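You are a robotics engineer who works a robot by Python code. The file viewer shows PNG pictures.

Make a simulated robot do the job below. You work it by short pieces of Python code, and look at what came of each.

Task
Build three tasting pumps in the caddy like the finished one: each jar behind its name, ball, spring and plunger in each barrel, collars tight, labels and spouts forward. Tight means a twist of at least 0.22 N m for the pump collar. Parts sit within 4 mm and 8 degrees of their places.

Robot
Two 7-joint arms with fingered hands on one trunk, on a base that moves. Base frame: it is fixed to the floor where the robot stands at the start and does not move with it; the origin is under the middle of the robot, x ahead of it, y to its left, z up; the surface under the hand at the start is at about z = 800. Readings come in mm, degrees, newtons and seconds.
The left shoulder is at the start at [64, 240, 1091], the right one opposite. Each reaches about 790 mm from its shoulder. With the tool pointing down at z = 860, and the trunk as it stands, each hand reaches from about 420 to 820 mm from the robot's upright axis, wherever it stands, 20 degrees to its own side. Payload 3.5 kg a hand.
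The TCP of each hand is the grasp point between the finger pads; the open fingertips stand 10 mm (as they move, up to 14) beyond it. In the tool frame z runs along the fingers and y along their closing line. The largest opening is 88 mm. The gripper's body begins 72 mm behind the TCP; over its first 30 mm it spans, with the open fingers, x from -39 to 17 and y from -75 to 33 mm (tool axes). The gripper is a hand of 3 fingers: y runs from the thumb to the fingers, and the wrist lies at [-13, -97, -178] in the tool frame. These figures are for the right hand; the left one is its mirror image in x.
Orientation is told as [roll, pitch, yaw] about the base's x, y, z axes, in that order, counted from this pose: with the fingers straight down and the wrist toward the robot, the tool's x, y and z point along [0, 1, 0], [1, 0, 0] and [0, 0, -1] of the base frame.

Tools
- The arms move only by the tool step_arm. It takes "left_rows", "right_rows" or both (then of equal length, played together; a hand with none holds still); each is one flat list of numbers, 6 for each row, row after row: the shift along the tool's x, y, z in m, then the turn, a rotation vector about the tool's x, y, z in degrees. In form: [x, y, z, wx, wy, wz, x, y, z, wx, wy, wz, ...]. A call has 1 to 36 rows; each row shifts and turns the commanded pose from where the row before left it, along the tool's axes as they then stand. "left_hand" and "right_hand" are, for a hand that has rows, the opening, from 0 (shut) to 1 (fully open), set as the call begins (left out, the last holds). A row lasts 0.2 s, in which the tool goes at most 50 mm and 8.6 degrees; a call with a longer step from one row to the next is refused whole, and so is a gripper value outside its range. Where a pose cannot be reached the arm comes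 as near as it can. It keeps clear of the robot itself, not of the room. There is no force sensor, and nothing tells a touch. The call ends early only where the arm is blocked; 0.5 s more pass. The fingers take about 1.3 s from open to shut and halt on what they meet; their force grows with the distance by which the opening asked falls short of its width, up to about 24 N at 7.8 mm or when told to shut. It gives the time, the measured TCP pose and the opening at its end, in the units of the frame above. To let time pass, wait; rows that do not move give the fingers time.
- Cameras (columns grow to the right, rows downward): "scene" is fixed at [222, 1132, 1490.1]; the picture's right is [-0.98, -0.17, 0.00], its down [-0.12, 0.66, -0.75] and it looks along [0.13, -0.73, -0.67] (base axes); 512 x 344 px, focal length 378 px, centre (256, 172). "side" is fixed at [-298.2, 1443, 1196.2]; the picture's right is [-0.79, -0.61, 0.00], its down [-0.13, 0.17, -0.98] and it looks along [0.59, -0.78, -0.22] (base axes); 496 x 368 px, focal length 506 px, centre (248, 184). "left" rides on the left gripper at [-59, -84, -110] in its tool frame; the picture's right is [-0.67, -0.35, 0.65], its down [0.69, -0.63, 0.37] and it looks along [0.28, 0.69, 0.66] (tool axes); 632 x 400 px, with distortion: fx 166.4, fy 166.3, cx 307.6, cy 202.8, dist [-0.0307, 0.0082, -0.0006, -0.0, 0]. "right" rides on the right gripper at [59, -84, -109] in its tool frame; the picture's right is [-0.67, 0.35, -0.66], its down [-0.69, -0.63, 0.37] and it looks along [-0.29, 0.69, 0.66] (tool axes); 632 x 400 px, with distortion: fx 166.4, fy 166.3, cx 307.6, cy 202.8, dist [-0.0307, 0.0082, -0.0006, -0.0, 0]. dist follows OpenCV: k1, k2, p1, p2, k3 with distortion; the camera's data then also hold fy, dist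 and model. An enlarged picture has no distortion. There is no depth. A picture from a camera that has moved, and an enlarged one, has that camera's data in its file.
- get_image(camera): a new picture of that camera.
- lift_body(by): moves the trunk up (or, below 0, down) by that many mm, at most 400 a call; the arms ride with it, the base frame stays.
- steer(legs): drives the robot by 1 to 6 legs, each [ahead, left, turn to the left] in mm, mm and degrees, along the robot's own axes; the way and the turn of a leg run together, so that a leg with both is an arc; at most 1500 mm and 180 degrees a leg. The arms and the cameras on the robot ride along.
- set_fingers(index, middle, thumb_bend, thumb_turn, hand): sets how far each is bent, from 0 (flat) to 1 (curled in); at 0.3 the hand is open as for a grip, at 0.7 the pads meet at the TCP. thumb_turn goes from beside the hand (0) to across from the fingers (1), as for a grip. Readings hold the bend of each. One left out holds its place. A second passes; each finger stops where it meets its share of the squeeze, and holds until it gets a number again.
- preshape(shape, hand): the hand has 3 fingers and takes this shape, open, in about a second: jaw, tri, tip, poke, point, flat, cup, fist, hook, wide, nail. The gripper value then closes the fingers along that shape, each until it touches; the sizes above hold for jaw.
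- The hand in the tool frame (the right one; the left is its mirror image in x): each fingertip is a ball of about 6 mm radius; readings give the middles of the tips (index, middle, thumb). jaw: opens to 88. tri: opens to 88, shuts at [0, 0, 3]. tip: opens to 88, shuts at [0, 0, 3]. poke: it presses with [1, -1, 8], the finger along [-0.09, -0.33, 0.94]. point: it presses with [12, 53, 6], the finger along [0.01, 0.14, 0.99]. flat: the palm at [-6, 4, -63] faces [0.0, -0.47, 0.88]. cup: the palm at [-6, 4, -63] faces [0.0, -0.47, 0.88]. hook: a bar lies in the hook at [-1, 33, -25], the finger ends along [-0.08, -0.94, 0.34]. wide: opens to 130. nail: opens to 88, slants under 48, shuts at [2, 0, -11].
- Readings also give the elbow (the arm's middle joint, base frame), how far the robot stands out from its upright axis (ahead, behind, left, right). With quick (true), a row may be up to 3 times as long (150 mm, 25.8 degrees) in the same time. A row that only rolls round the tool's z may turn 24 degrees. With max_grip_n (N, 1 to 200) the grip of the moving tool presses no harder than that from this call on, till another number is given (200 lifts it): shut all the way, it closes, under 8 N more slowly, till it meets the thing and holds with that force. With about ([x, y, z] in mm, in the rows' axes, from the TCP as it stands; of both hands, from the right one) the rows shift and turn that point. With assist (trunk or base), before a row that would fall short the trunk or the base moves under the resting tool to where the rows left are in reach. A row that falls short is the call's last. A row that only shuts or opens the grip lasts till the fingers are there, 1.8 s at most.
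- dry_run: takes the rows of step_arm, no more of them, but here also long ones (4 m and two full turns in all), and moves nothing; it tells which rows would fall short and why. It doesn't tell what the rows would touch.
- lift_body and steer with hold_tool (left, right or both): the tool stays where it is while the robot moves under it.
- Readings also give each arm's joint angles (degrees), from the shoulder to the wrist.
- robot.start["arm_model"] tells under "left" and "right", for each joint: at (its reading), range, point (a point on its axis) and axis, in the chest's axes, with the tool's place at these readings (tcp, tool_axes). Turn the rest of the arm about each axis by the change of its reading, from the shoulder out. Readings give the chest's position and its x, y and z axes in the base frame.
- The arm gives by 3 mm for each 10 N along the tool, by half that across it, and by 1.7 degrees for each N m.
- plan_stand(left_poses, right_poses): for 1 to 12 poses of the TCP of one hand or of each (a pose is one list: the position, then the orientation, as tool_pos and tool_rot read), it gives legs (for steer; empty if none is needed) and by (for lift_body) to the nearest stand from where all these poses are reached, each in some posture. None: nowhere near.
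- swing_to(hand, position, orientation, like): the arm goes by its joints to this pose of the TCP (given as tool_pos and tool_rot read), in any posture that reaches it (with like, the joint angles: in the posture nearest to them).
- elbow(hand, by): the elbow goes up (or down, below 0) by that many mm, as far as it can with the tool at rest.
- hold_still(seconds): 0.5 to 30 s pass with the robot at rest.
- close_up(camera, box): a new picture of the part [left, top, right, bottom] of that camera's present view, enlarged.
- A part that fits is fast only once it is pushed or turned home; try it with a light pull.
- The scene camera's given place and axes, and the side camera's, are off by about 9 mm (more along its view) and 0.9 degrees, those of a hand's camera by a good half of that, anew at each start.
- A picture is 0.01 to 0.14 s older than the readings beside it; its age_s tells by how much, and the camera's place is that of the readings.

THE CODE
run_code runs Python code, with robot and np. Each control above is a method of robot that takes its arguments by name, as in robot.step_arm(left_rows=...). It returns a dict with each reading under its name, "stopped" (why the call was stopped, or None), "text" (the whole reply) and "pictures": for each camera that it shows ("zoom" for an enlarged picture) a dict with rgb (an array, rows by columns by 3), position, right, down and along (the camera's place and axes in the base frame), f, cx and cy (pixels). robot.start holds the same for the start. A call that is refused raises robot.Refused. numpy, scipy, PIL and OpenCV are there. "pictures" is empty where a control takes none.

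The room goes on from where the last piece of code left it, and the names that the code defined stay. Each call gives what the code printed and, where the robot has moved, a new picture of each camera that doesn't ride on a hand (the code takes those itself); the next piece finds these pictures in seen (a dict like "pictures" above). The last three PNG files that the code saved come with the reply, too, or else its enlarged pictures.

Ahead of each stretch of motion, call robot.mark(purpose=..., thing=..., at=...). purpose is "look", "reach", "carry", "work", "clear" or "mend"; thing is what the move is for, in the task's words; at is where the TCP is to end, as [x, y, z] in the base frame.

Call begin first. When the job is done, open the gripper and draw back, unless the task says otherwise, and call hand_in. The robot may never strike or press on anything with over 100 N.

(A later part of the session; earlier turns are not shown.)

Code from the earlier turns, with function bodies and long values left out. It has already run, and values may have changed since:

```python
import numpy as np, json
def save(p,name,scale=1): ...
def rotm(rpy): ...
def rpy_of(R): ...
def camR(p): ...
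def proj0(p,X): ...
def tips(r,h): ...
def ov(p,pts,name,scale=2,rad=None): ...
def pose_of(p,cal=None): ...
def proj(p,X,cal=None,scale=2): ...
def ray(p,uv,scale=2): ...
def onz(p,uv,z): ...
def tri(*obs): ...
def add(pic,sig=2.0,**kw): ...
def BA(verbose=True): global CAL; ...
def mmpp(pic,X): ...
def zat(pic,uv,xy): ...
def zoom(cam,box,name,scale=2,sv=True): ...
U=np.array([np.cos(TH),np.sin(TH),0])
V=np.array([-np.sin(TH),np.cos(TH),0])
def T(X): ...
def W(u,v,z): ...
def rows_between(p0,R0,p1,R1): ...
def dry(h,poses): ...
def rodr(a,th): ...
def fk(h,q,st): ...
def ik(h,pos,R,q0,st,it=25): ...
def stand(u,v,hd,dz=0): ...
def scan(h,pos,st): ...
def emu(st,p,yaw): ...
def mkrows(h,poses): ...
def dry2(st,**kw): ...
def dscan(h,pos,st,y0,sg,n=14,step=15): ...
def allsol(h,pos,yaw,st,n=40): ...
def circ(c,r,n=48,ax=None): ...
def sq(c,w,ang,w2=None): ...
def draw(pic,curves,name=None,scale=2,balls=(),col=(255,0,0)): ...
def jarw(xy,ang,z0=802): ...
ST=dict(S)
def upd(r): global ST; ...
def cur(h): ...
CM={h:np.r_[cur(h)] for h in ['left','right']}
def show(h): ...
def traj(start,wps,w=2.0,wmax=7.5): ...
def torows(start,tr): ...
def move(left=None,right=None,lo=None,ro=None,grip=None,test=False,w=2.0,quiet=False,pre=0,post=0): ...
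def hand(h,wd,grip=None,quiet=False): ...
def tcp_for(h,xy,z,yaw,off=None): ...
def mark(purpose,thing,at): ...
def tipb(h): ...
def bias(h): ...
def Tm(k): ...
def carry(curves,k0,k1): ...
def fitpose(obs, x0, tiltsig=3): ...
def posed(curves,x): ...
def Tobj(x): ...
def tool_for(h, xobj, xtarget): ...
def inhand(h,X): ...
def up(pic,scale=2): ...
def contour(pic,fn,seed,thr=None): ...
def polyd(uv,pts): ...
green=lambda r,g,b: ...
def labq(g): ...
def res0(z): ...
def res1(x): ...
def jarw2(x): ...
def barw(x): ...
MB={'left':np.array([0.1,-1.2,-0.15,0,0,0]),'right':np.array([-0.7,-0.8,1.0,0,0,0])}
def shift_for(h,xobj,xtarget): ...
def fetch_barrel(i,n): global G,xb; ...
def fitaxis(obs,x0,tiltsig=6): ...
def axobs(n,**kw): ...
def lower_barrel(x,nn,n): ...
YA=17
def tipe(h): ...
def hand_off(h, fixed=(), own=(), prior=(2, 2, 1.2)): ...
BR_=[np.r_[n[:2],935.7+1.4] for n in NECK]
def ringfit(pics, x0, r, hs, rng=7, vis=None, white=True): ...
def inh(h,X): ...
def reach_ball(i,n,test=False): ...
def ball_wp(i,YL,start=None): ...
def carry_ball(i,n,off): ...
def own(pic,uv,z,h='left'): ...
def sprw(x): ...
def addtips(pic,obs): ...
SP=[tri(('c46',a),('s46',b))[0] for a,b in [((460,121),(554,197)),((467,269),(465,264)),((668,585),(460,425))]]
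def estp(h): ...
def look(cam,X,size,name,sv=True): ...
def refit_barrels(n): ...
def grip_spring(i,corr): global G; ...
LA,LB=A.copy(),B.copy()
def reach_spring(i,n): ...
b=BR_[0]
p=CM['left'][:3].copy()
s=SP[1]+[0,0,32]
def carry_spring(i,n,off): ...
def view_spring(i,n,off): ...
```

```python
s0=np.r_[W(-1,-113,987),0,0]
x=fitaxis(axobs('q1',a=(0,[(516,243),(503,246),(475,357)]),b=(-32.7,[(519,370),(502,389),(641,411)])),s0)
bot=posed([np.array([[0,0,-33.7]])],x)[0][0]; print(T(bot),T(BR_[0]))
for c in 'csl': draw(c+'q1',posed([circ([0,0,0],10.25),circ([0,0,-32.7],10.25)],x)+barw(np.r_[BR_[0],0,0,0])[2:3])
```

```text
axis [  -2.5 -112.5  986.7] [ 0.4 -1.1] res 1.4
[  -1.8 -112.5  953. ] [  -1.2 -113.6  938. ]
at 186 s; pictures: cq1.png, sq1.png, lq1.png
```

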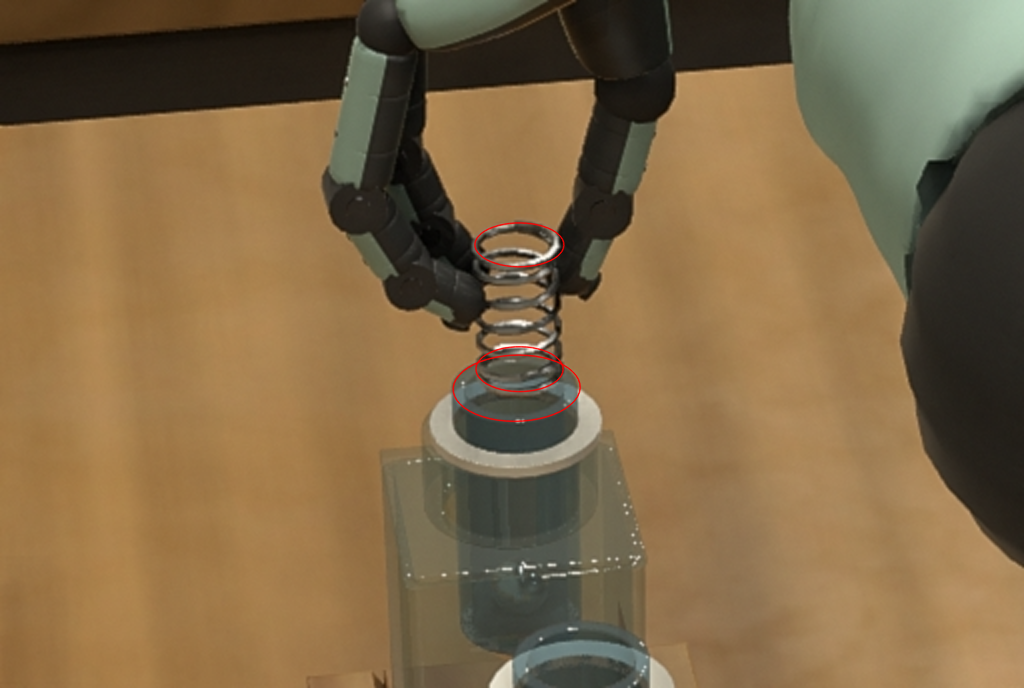

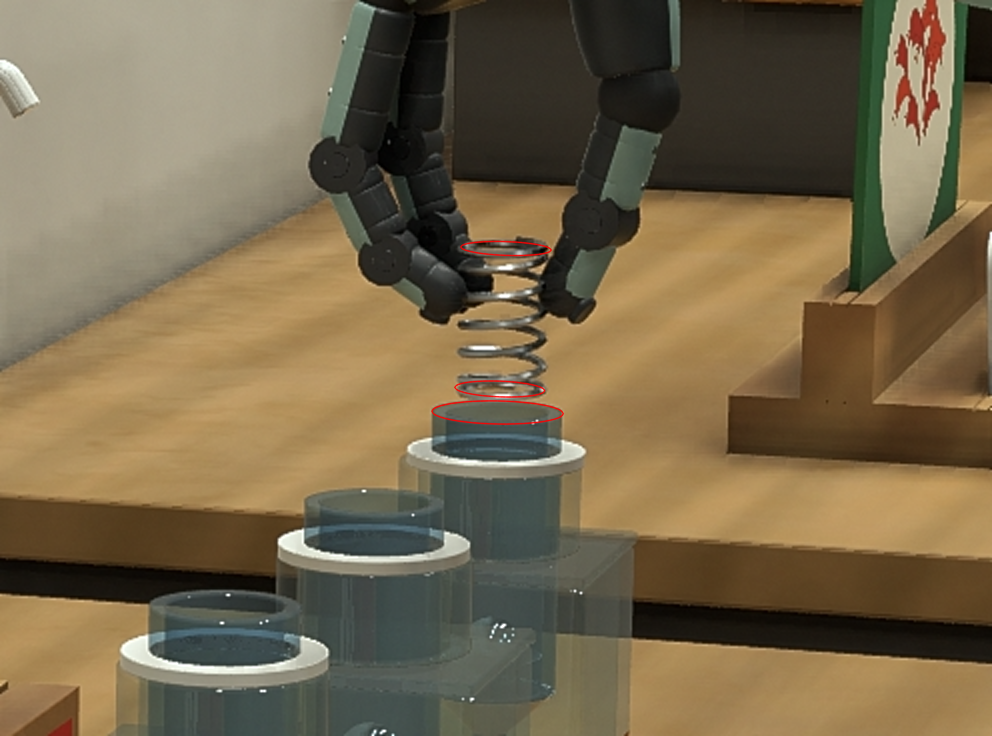

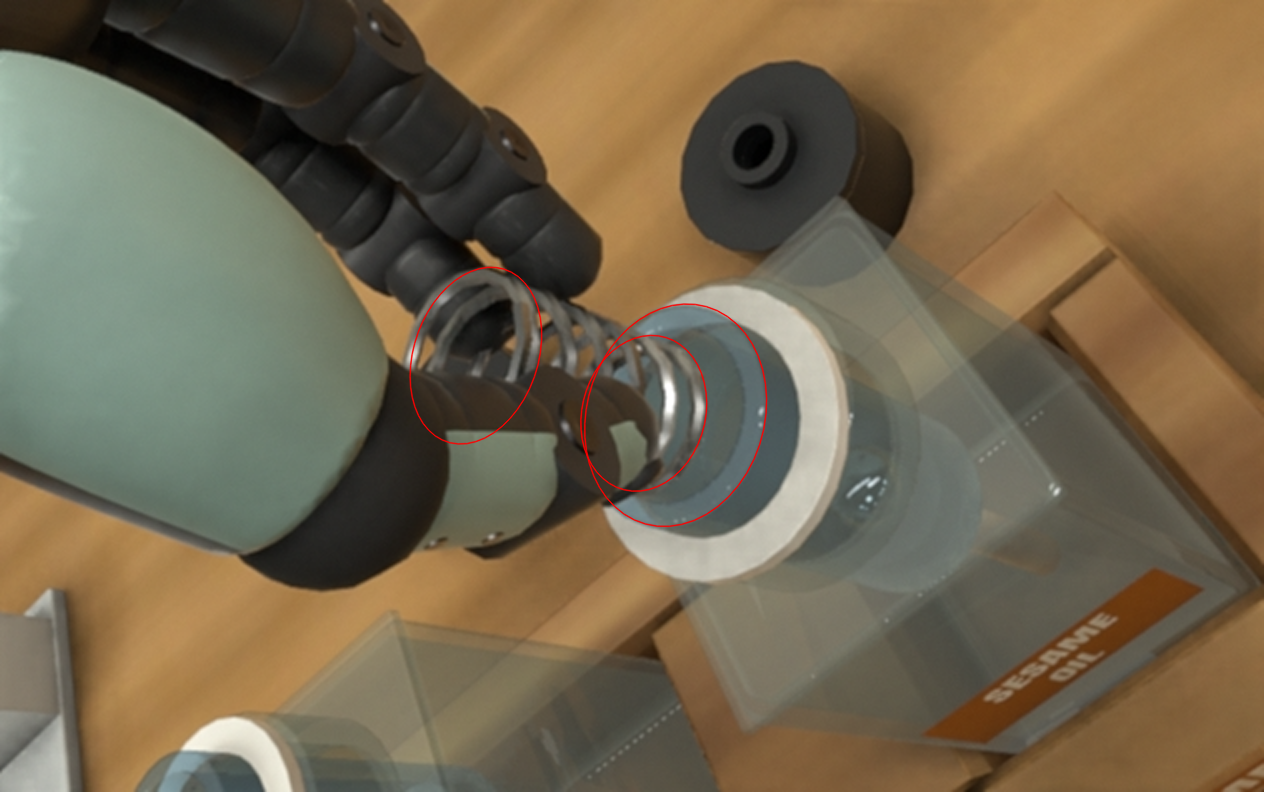

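```python
def insert_spring(i,n,du,dv,dz):
    p=CM['left'][:3]+du*U+dv*V
    move(left=[(p-[0,0,1.5],YA,3),(p-[0,0,dz],YA,5)],w=1.3)
    X=BR_[i]+[0,0,0]
    look('side',X,90,'s'+n); look('left',X+[0,0,15],100,'l'+n)
insert_spring(0,'q2',0.8,-1.2,17.5)
```

```text
left t 187.8 stop None pos [386.  234.4 959.1] T [  -1.1 -117.5  959.1] rot [-0.2  0.2 17. ] err [ 0.6 -1.2 -1.7 -0.2  0.2  0. ] w 14.0 tips [[-5.4, 9.9, 2.8], [9.7, 12.8, 2.8], [-0.2, -13.1, 2.7]] q [ 101.   26.  -67.  113.  100. -124.  139.] elb [ 224.  500. 1116.]
at 188 s; pictures: scene, side, sq2.png, lq2.png
```

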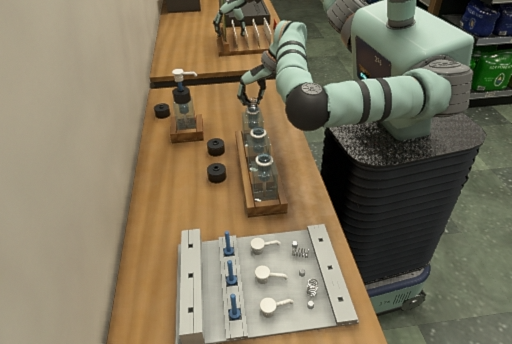

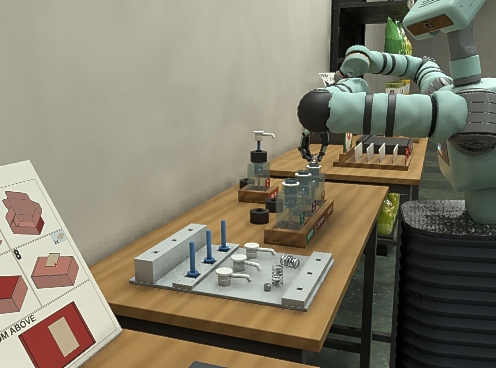

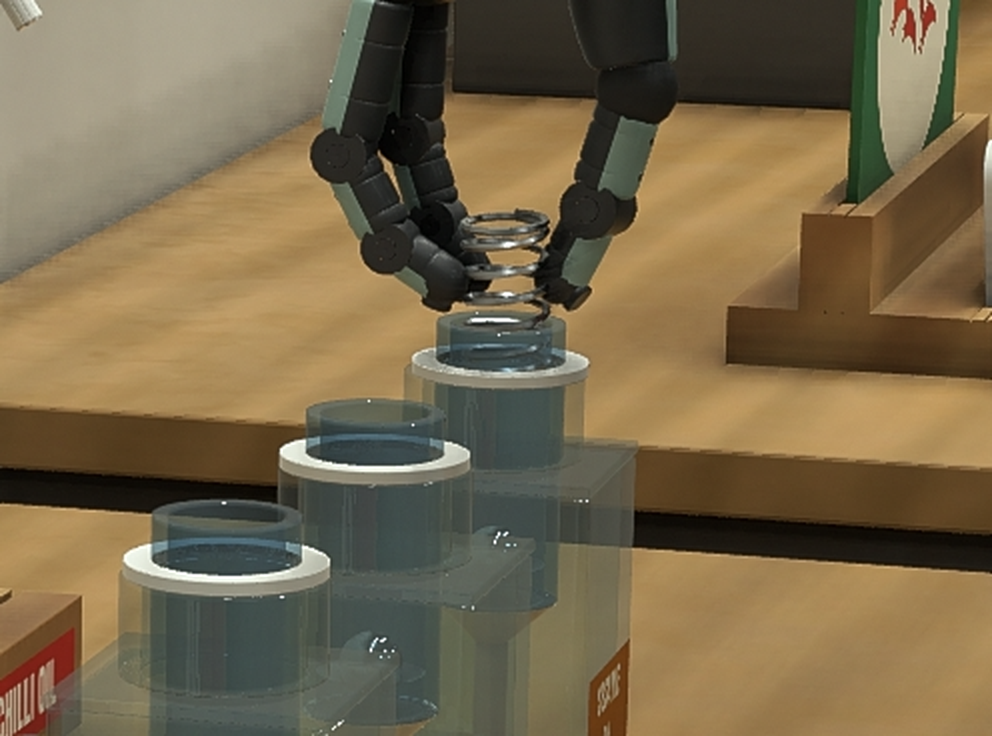

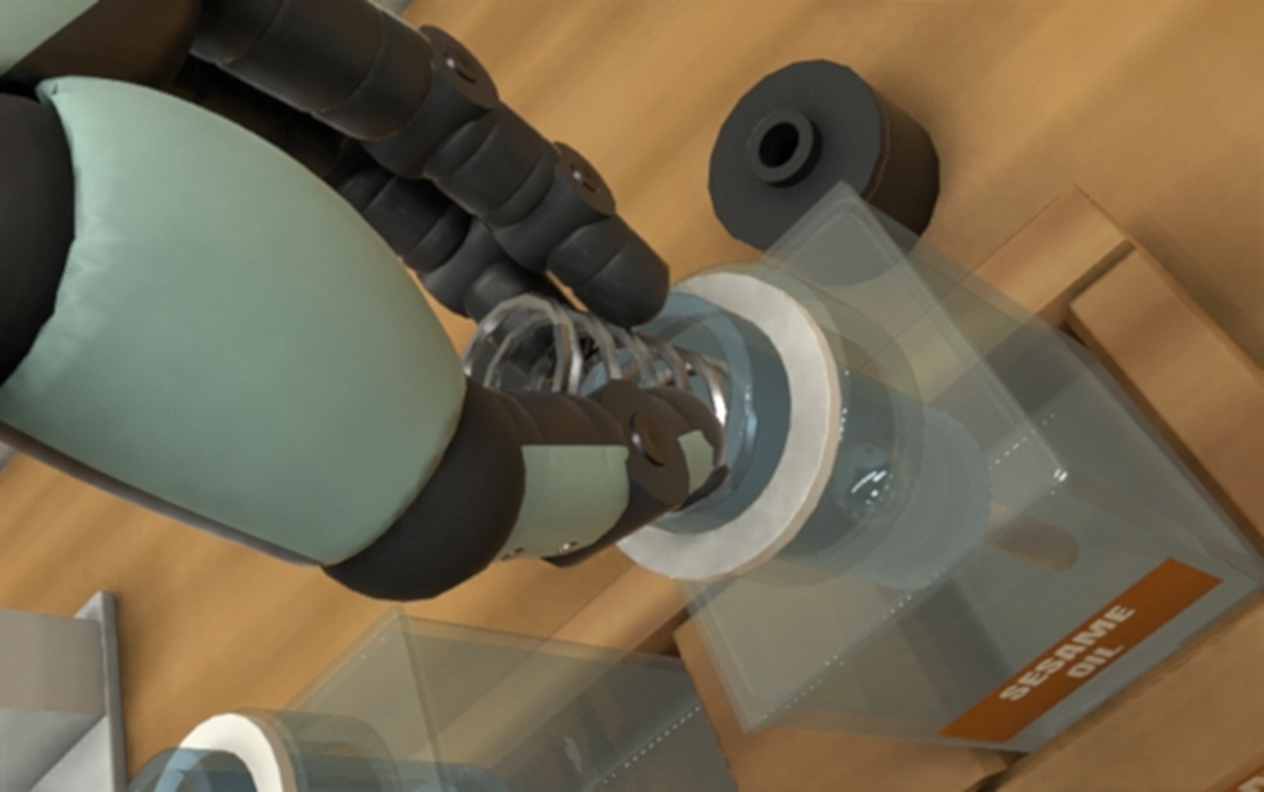

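```python
mark('clear','spring',CM['left'][:3])
hand('left',30)
X=BR_[0]-[0,0,15]
look('side',X,90,'sq3'); look('left',X+[0,0,25],100,'lq3')
```

```text
left t 189.0 stop None pos [386.1 234.5 959.3] T [  -1.  -117.5  959.3] rot [-0.2  0.2 17. ] err [ 0.7 -1.1 -1.5 -0.2  0.2  0. ] w 29.5 tips [[-4.4, 20.6, 3.2], [8.0, 21.1, 3.0], [0.0, -21.5, 2.4]] q [ 101.   26.  -67.  113.  100. -124.  139.] elb [ 224.  500. 1116.]
at 189 s; pictures: scene, side, sq3.png, lq3.png
```

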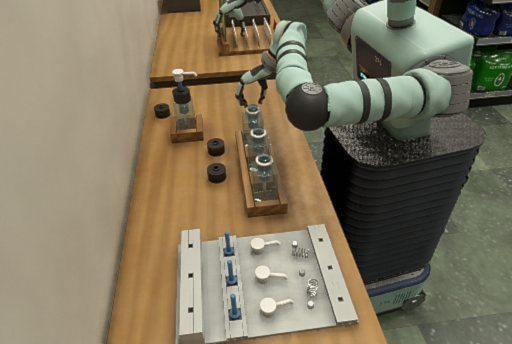

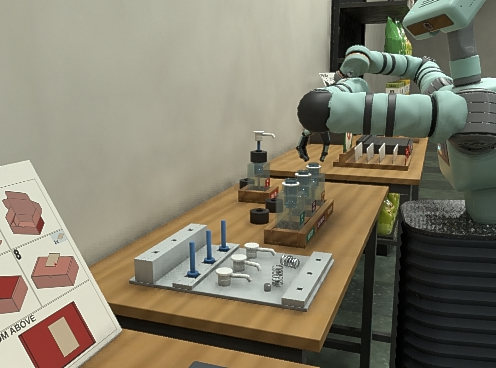

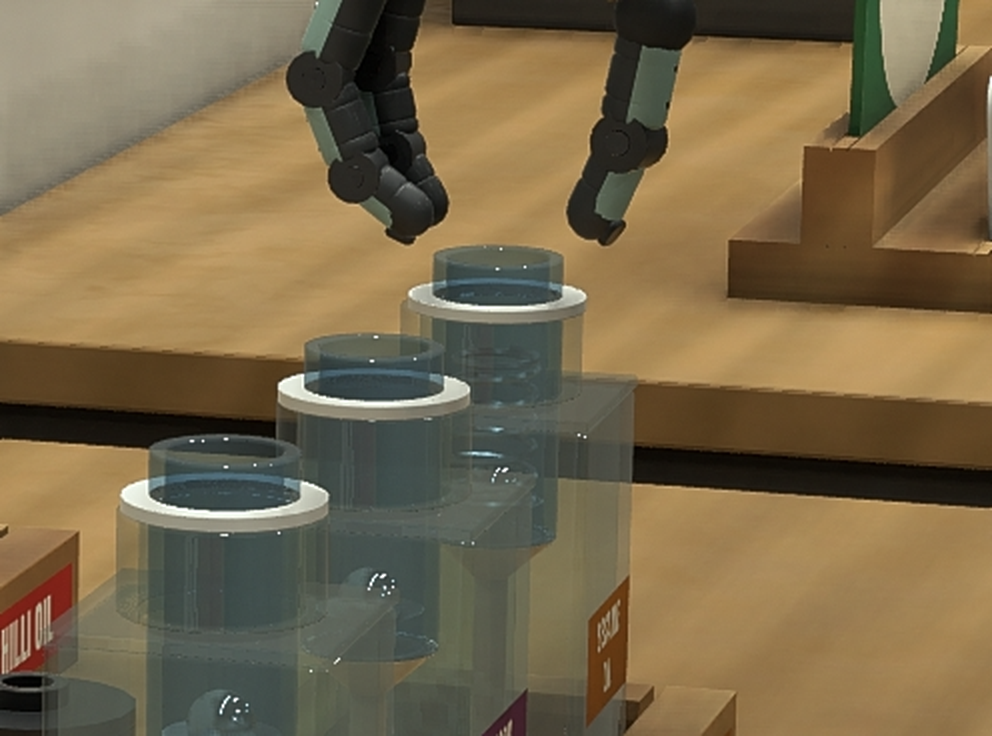

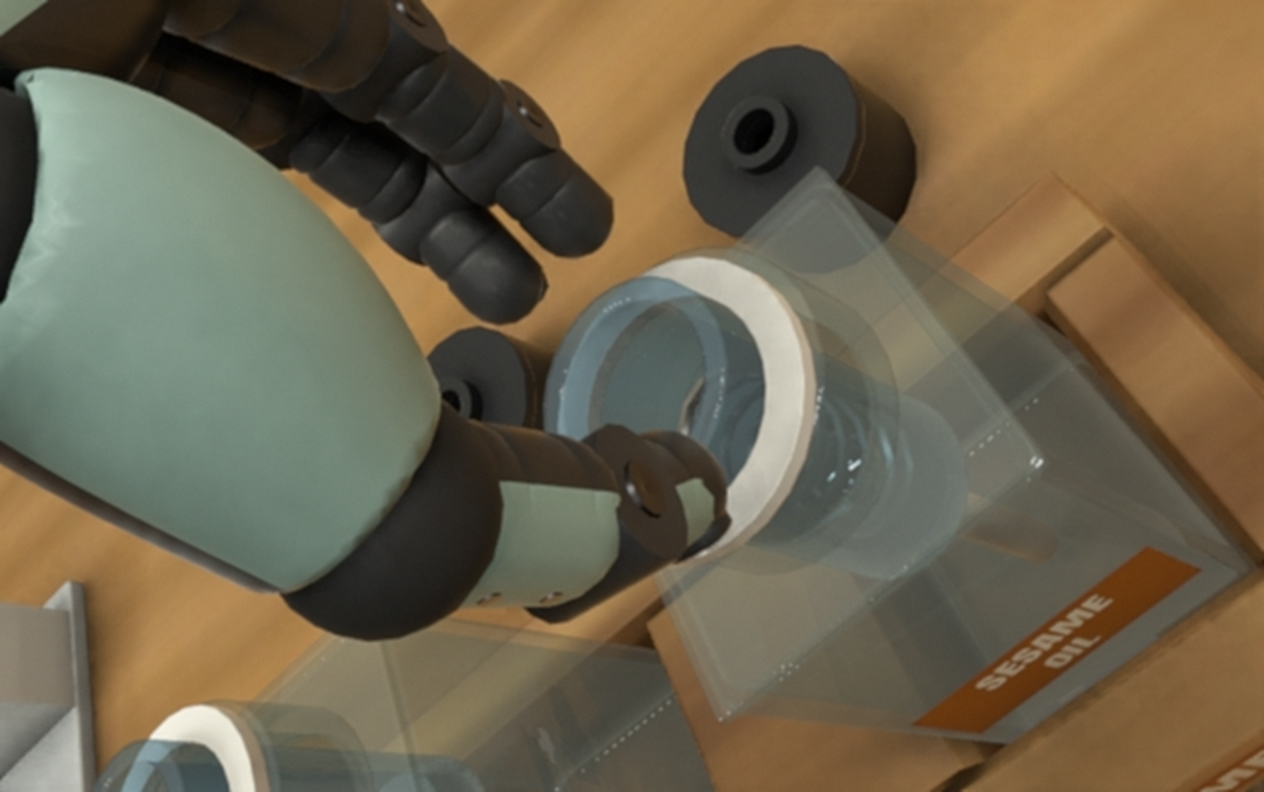

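```python
def reach_spring(i,n):
    s=SP[i].copy(); s[2]=843.5; p=CM['left'][:3].copy(); a=CM['left'][3:].copy()
    g=tcp_for('left',s,836,YA,[0.7,0.8,0])-MB['left'][:3]; mark('reach','spring',g)
    wp=[(p+[0,0,20]+12*V,a,14)]
    if T(p)[1]<100: wp+=[(W(0,170,990),YA,42)]
    wp+=[(g+[0,0,115]-45*V+20*U,YA,38),(g+[0,0,50],YA,30),(g+[0,0,22],YA,16),(g,YA,8)]
    move(left=wp,lo=30,post=1)
    look('scene',s,70,'c'+n,sv=False); look('side',s,70,'s'+n,sv=False); look('left',s,90,'l'+n,sv=False)
    for c in 'csl': draw(c+n,[circ(s,10.25)],balls=tipe('left'))
    print(inh('left',s).round(1), ST['left_bend'])
reach_spring(2,'r2')
```

```text
left t 194.7 stop None pos [186.4 709.4 837.4] T [-54.5 394.9 837.4] rot [-0.3  0.2 17. ] err [ 0.4 -0.5  1.1 -0.3  0.2  0. ] w 30.3 tips [[-4.4, 20.6, 3.2], [8.0, 21.1, 3.0], [0.0, -21.5, 2.4]] q [ -5.  79.  11. 114.  86. -61.  33.] elb [-194.  642. 1028.]
[ 0.3  0.6 -7.3] [0.57, 0.57, 0.56, 1.0]
at 195 s; pictures: scene, side, cr2.png, sr2.png, lr2.png
```

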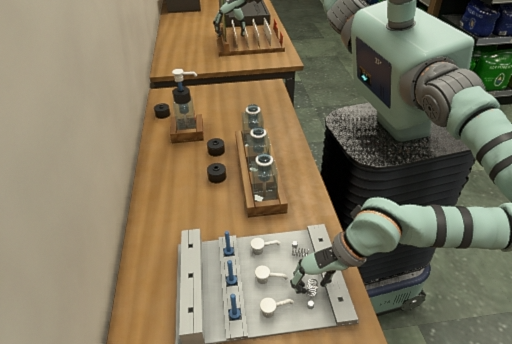

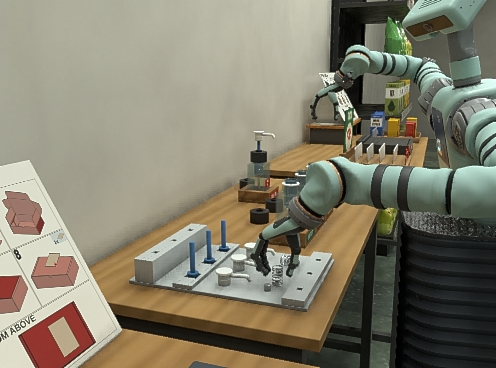

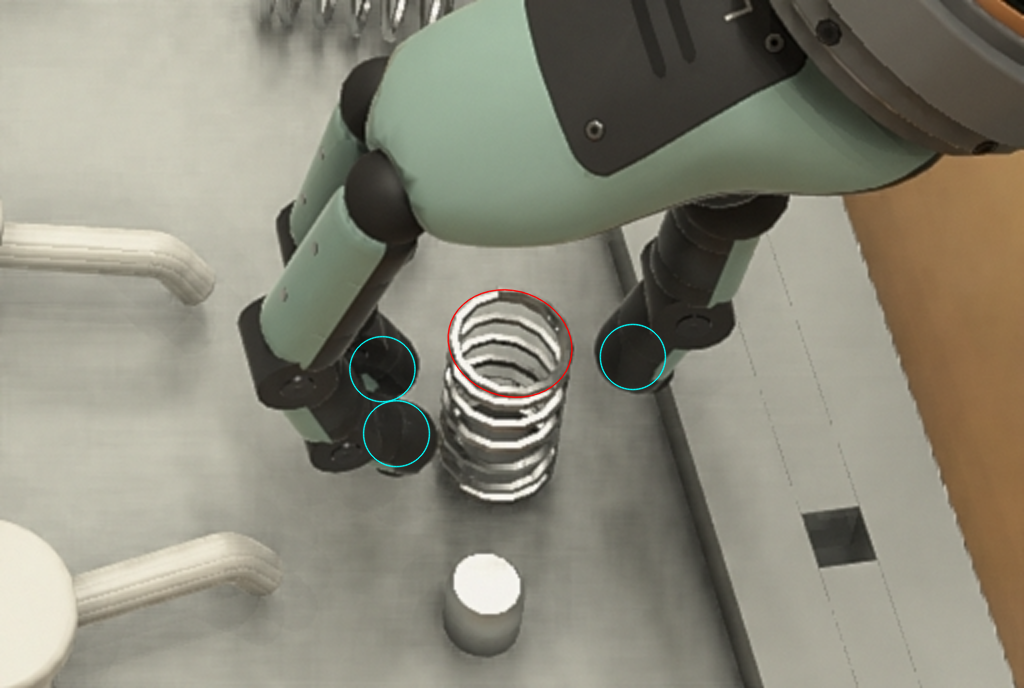

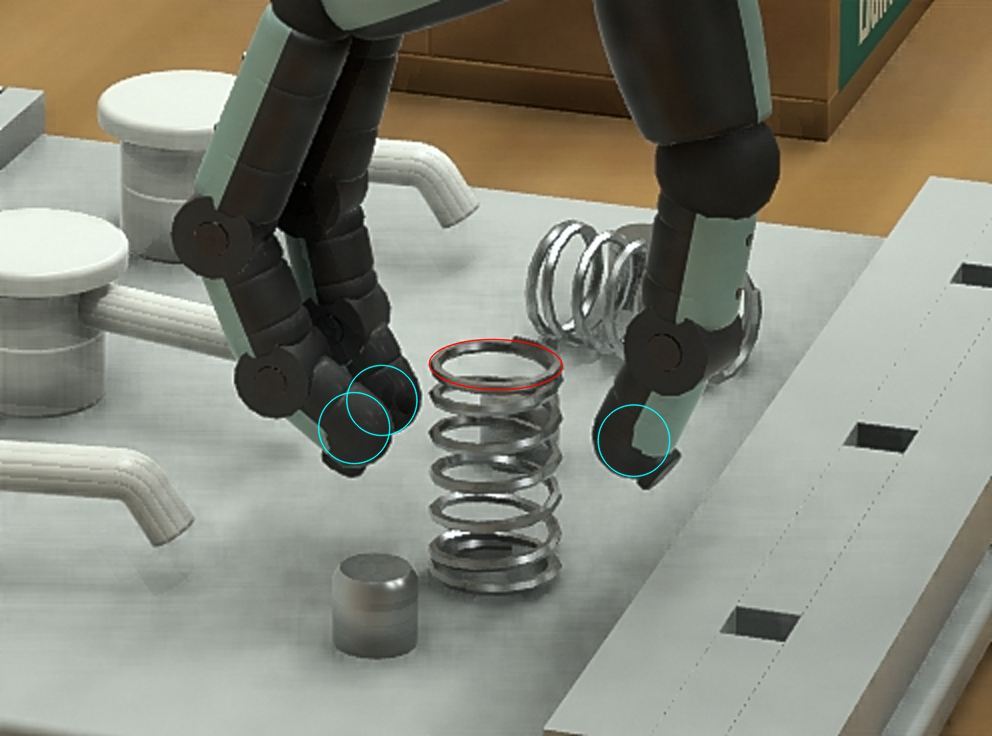

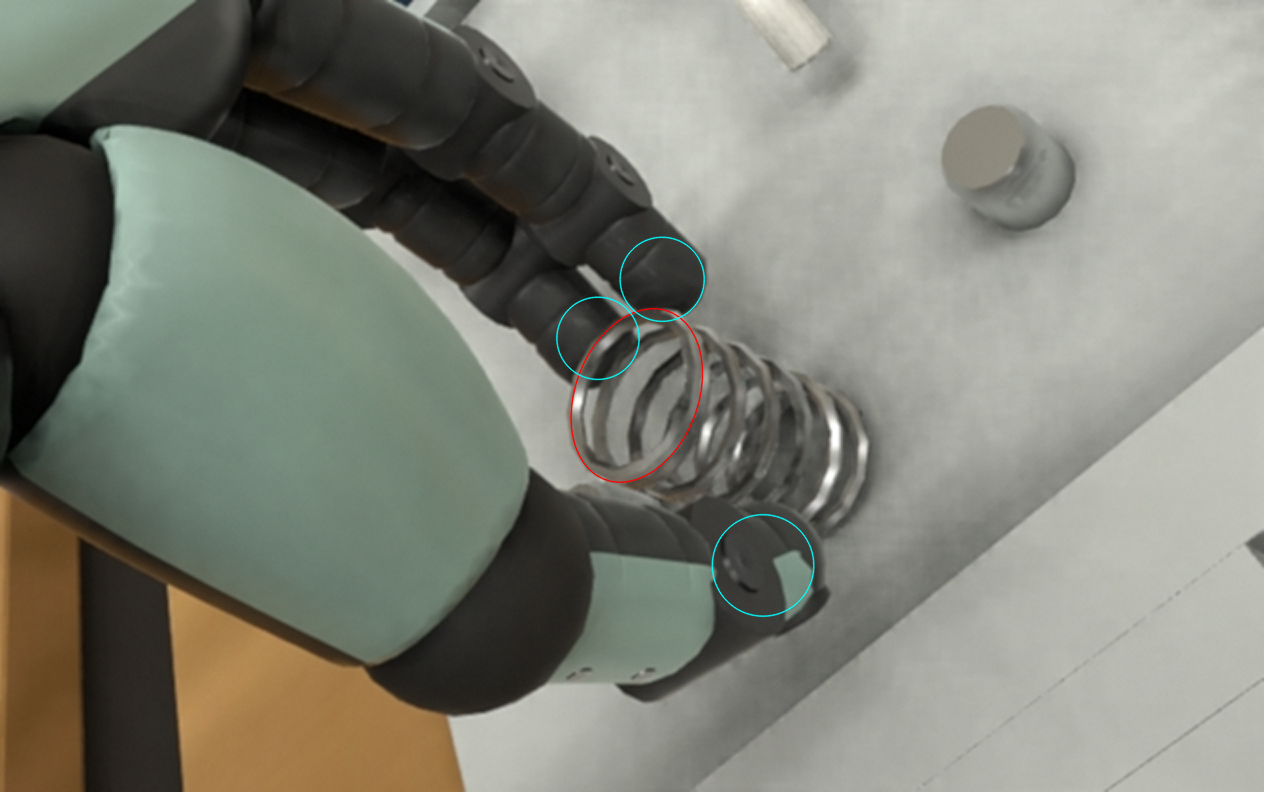

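```python
hand('left',13.3,grip=10); print(ST['left_bend'])
b=BR_[1]; mark('carry','spring',[b[0],b[1],961])
p=CM['left'][:3].copy()
move(left=[(p+[0,0,10],YA,6),(p+[0,0,32],YA,11)],w=1.5); print(ST['left_bend'])
s=SP[2]+[0,0,32]
look('side',s-[0,0,15],70,'sg2',sv=False); look('left',s,90,'lg2',sv=False)
for c in 'sl': draw(c+'g2',sprw(np.r_[s,0,0,0]),balls=tipe('left'))
```

```text
left t 196.2 stop None pos [186.4 709.1 837.7] T [-54.5 394.7 837.7] rot [-0.3  0.2 17. ] err [ 0.4 -0.8  1.4 -0.3  0.2  0. ] w 17.7 tips [[-5.2, 12.5, 3.4], [9.5, 14.2, 2.8], [-0.5, -12.5, 2.3]] q [ -5.  79.  11. 114.  86. -62.  33.] elb [-195.  643. 1025.]
[0.64, 0.64, 0.61, 1.0]
left t 197.9 stop None pos [187.6 709.5 866.3] T [-53.3 394.7 866.3] rot [-0.3  0.1 17. ] err [ 1.6 -0.4 -2.  -0.3  0.1  0. ] w 13.2 tips [[-5.2, 12.5, 3.4], [9.8, 13.2, 2.5], [0.0, -13.8, 2.8]] q [ -6.  82.  16. 115.  91. -64.  34.] elb [-192.  646. 1046.]
[0.65, 0.64, 0.64, 1.0]
at 198 s; pictures: scene, side, sg2.png, lg2.png
```

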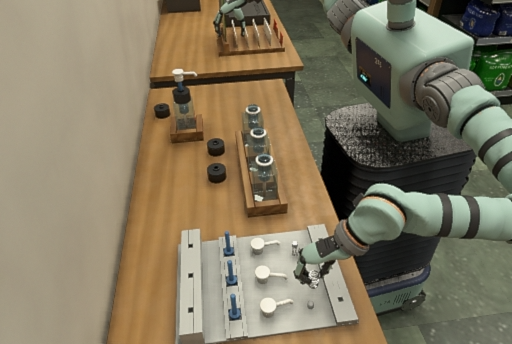

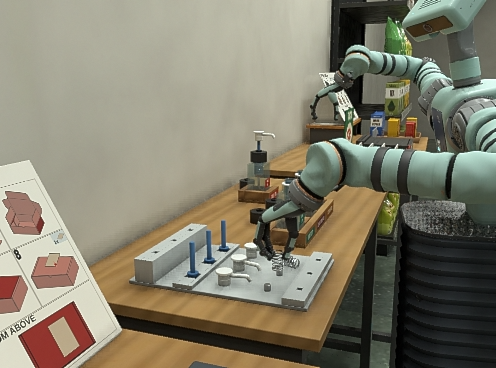

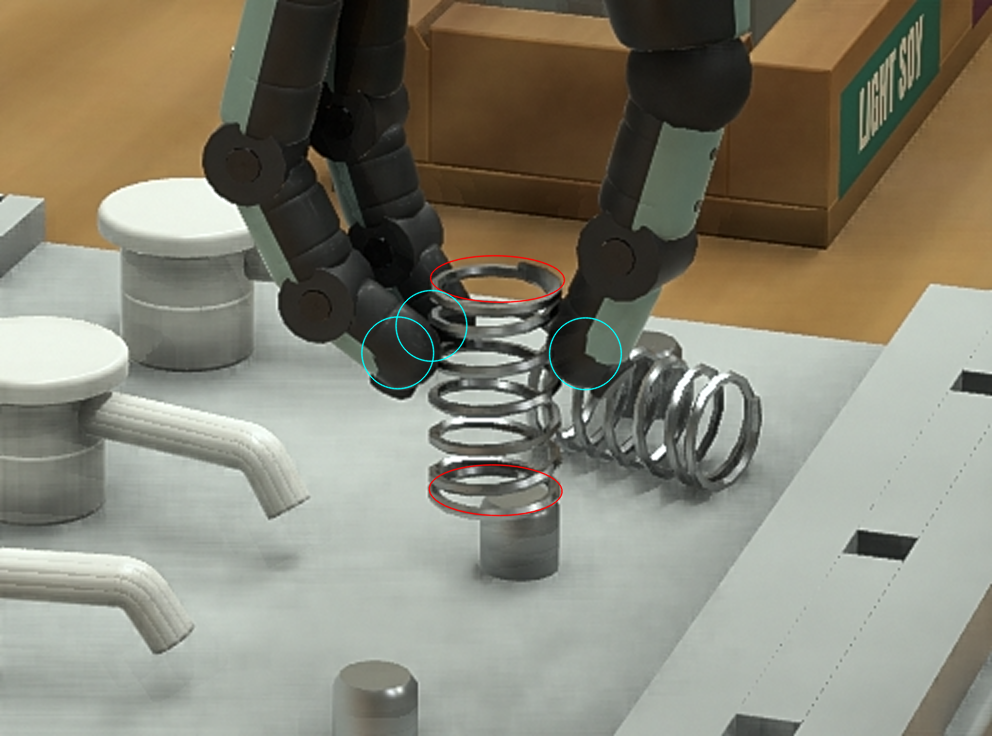

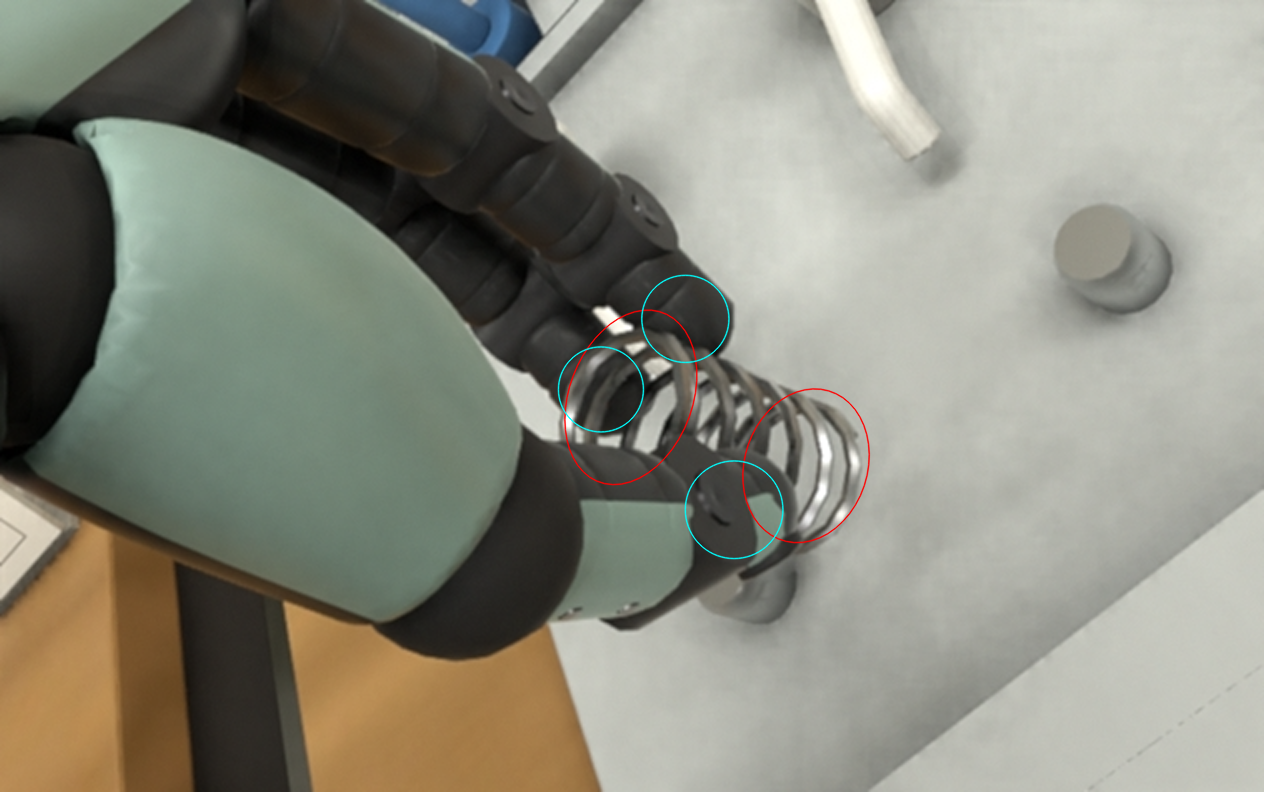

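```python
def carry_spring(i,n,off,z=979):
    p=CM['left'][:3].copy(); b=BR_[i].copy()
    g=tcp_for('left',b,z,YA,[off[0],off[1],0])-MB['left'][:3]
    wp=[(p+[0,0,20],YA,16),(W(T(p)[0]+20,T(p)[1]-70,950),YA,34),(W(0,190,994),YA,38)]
    if i<2: wp+=[(g+[0,0,16]+30*V,YA,40)]
    wp+=[(g+[0,0,10],YA,18),(g,YA,7)]
    move(left=wp,post=1)
    view_spring(i,n,off)
carry_spring(1,'q4',[3.0,-0.5])
```

```text
left t 202.6 stop None pos [353.6 345.6 978.1] T [  0.1  -1.7 978.1] rot [-0.2  0.2 17. ] err [ 1.2 -0.2 -1.2 -0.2  0.2  0. ] w 15.0 tips [[-5.2, 12.5, 3.4], [9.0, 12.6, 2.8], [-1.0, -14.5, 2.4]] q [  93.   48.  -59.  127.  102. -121.  128.] elb [ 154.  595. 1110.]
[ -0.6   1.2 987.5]
at 203 s; pictures: scene, side, cq4.png, sq4.png, lq4.png
```

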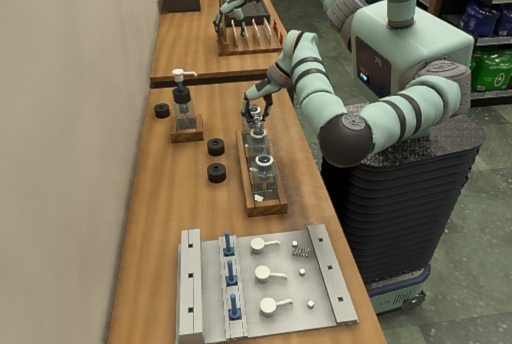

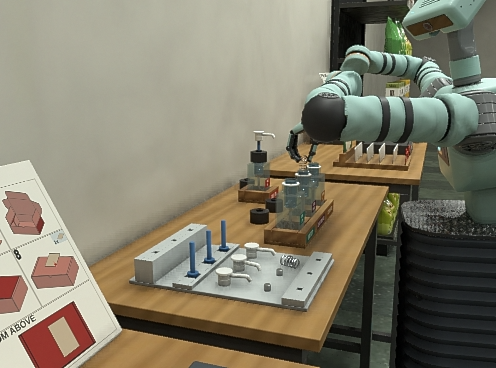

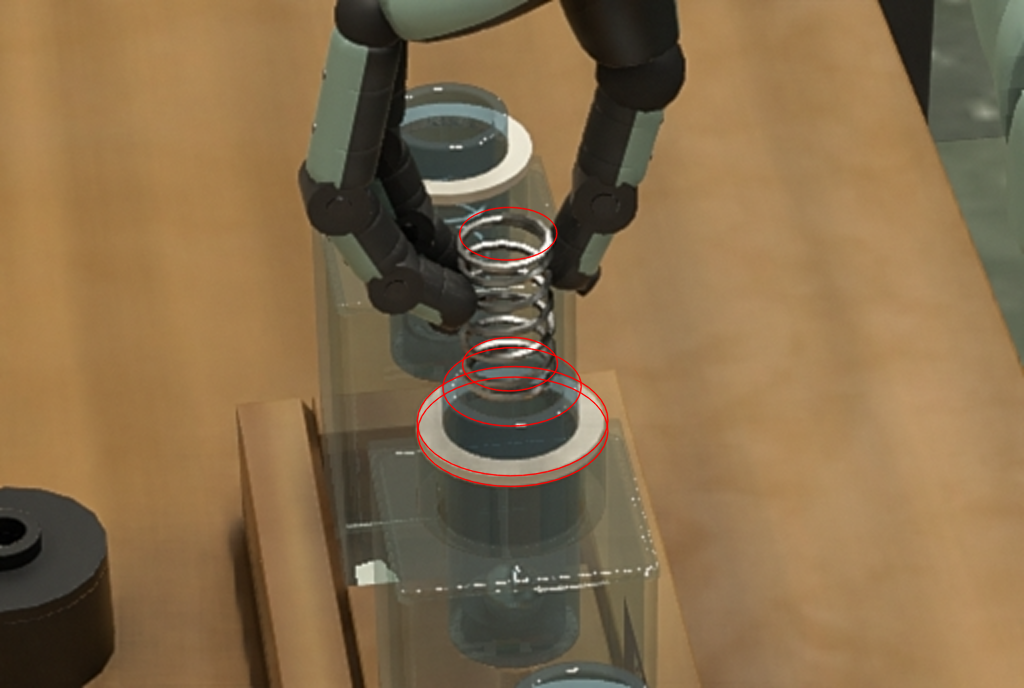

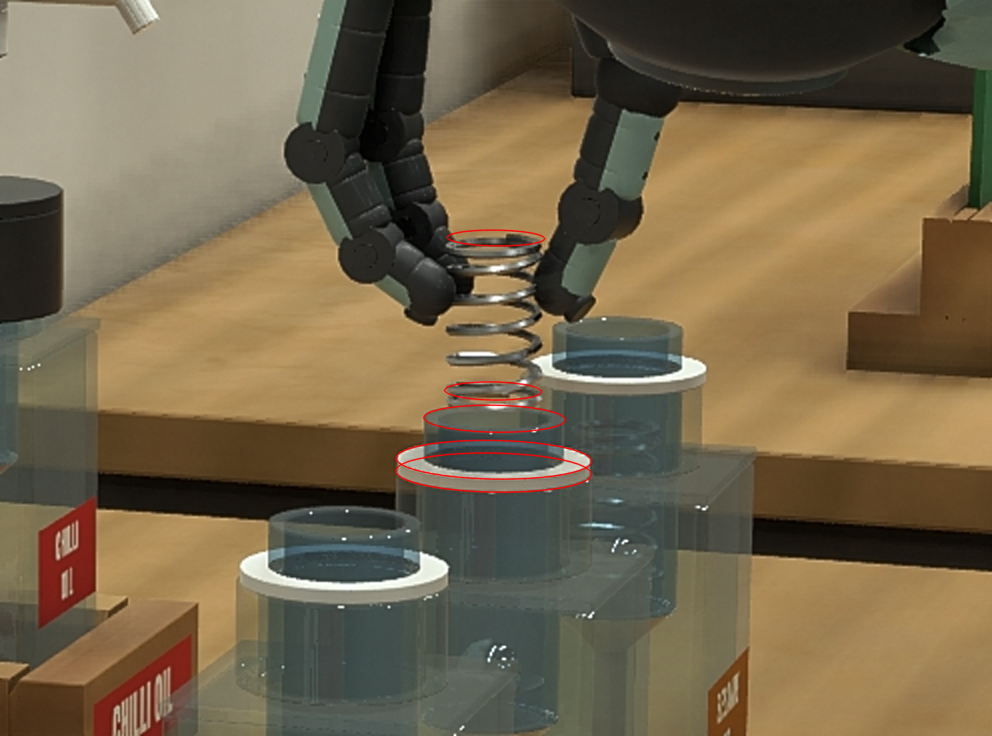

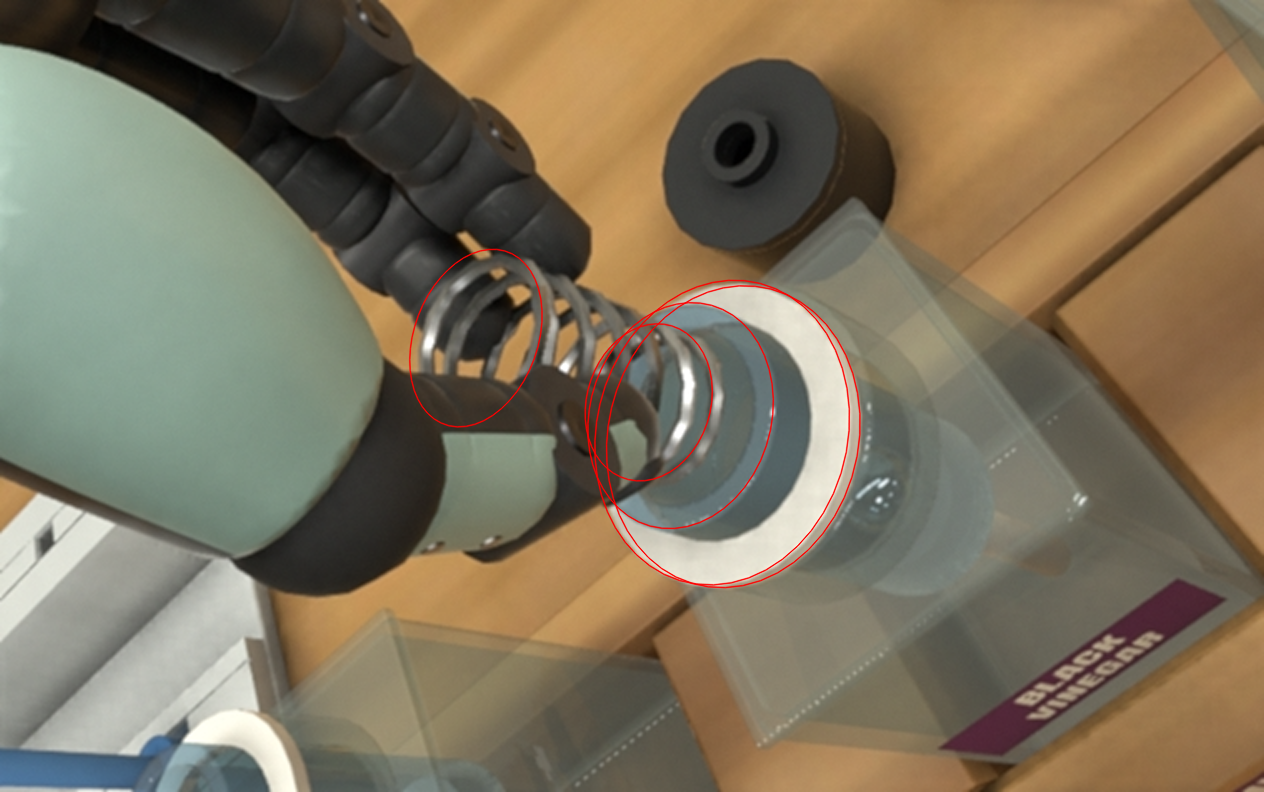

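```python
x=fitaxis(axobs('q4',a=(0,[(506,240),(494,245),(488,343)]),b=(-32.7,[(510,371),(494,398),(660,409)])),np.r_[W(-1,1,987),0,0])
bot=posed([np.array([[0,0,-33.7]])],x)[0][0]; print(T(bot),T(BR_[1]))
d=T(BR_[1])-T(bot); print(d)
assert np.abs(d[:2]).max()<2
insert_spring(1,'q5',d[0],d[1],18)
```

```text
axis [ -0.7   1.1 985.3] [-0.4  0.9] res 1.2
[ -1.3   1.  951.6] [ -1.    0.9 938.1]
[  0.3  -0.1 -13.5]
left t 204.3 stop None pos [352.9 344.9 962.1] T [ -0.8  -2.2 962.1] rot [-0.2  0.1 17. ] err [ 0.2 -0.9  0.8 -0.2  0.1  0. ] w 15.3 tips [[-5.2, 12.5, 3.4], [9.9, 13.2, 4.0], [-1.0, -14.5, 2.4]] q [  90.   47.  -60.  128.   99. -122.  129.] elb [ 152.  594. 1094.]
at 204 s; pictures: scene, side, sq5.png, lq5.png
```

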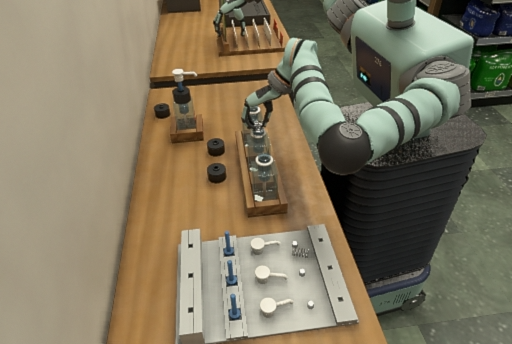

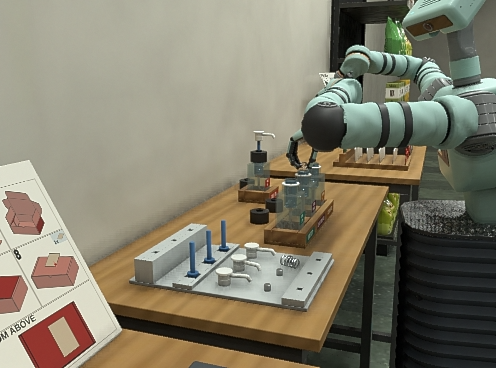

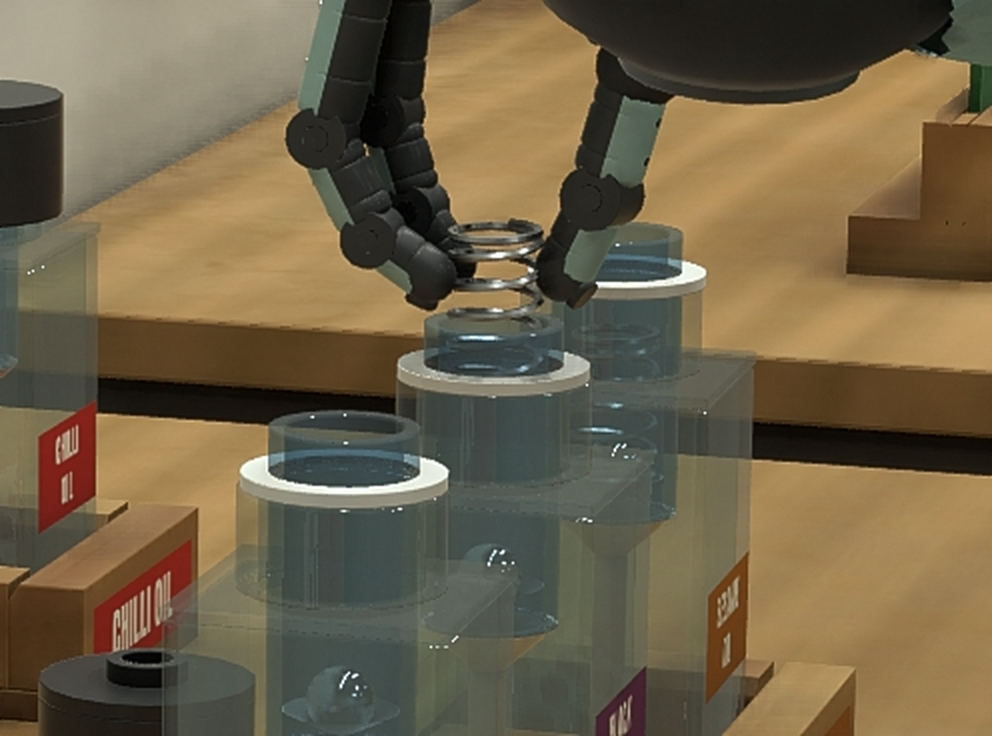

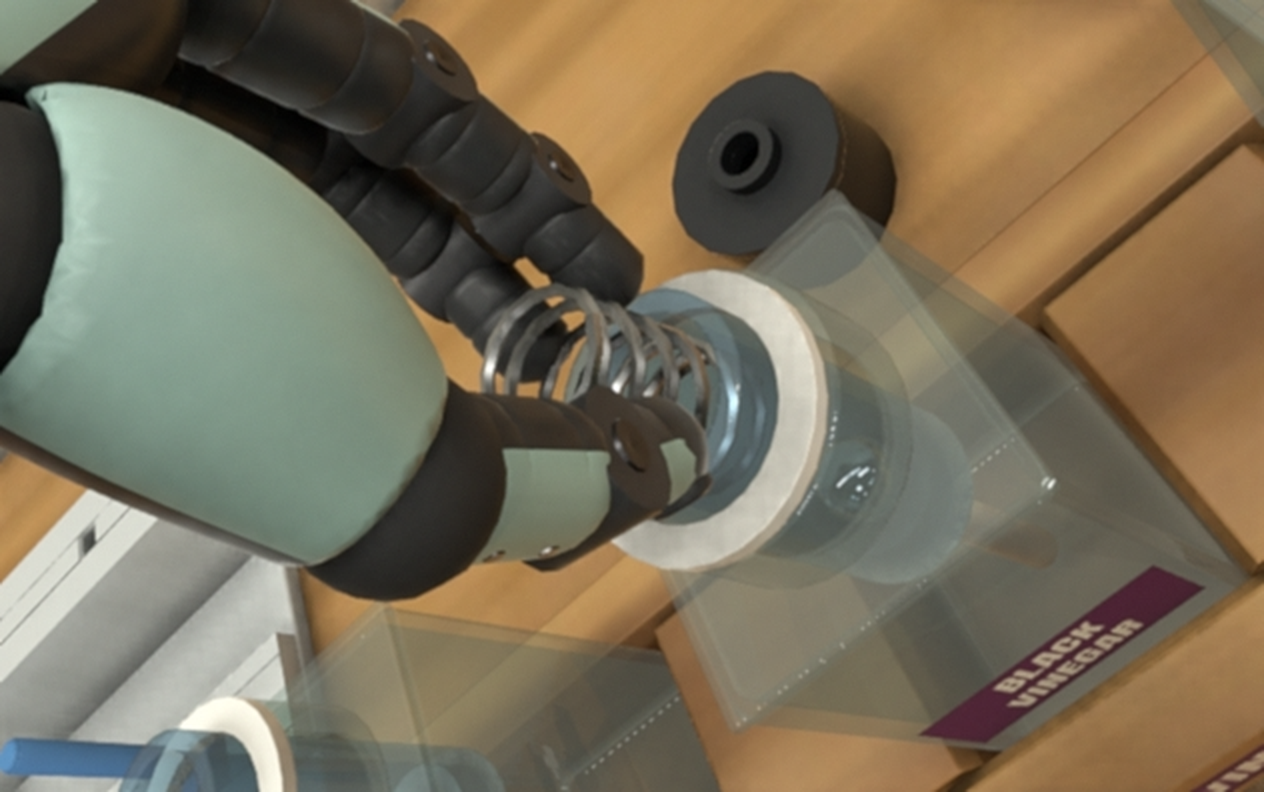

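```python
mark('clear','spring',CM['left'][:3])
hand('left',26)
look('side',BR_[1]-[0,0,15],90,'sq6')
X=(LA+LB)/2
look('scene',X,60,'c3'); look('side',X,60,'s3')
print(rotm([-90,0,0]).round(2))
def dry(h,ks):
    rows=torows(CM[h],np.array(ks)); d=robot.dry_run(**{h+'_rows':rows}); return d
```

```text
left t 205.7 stop None pos [353.  344.9 962. ] T [ -0.7  -2.2 962. ] rot [-0.2  0.2 17. ] err [ 0.3 -0.9  0.7 -0.2  0.2  0. ] w 25.7 tips [[-4.3, 19.4, 2.9], [10.4, 18.7, 2.9], [-0.1, -18.7, 2.5]] q [  90.   47.  -60.  128.   99. -122.  129.] elb [ 152.  594. 1094.]
[[ 0.  1.  0.]
 [ 0.  0. -1.]
 [-1.  0. -0.]]
at 206 s; pictures: scene, side, sq6.png, c3.png, s3.png
```

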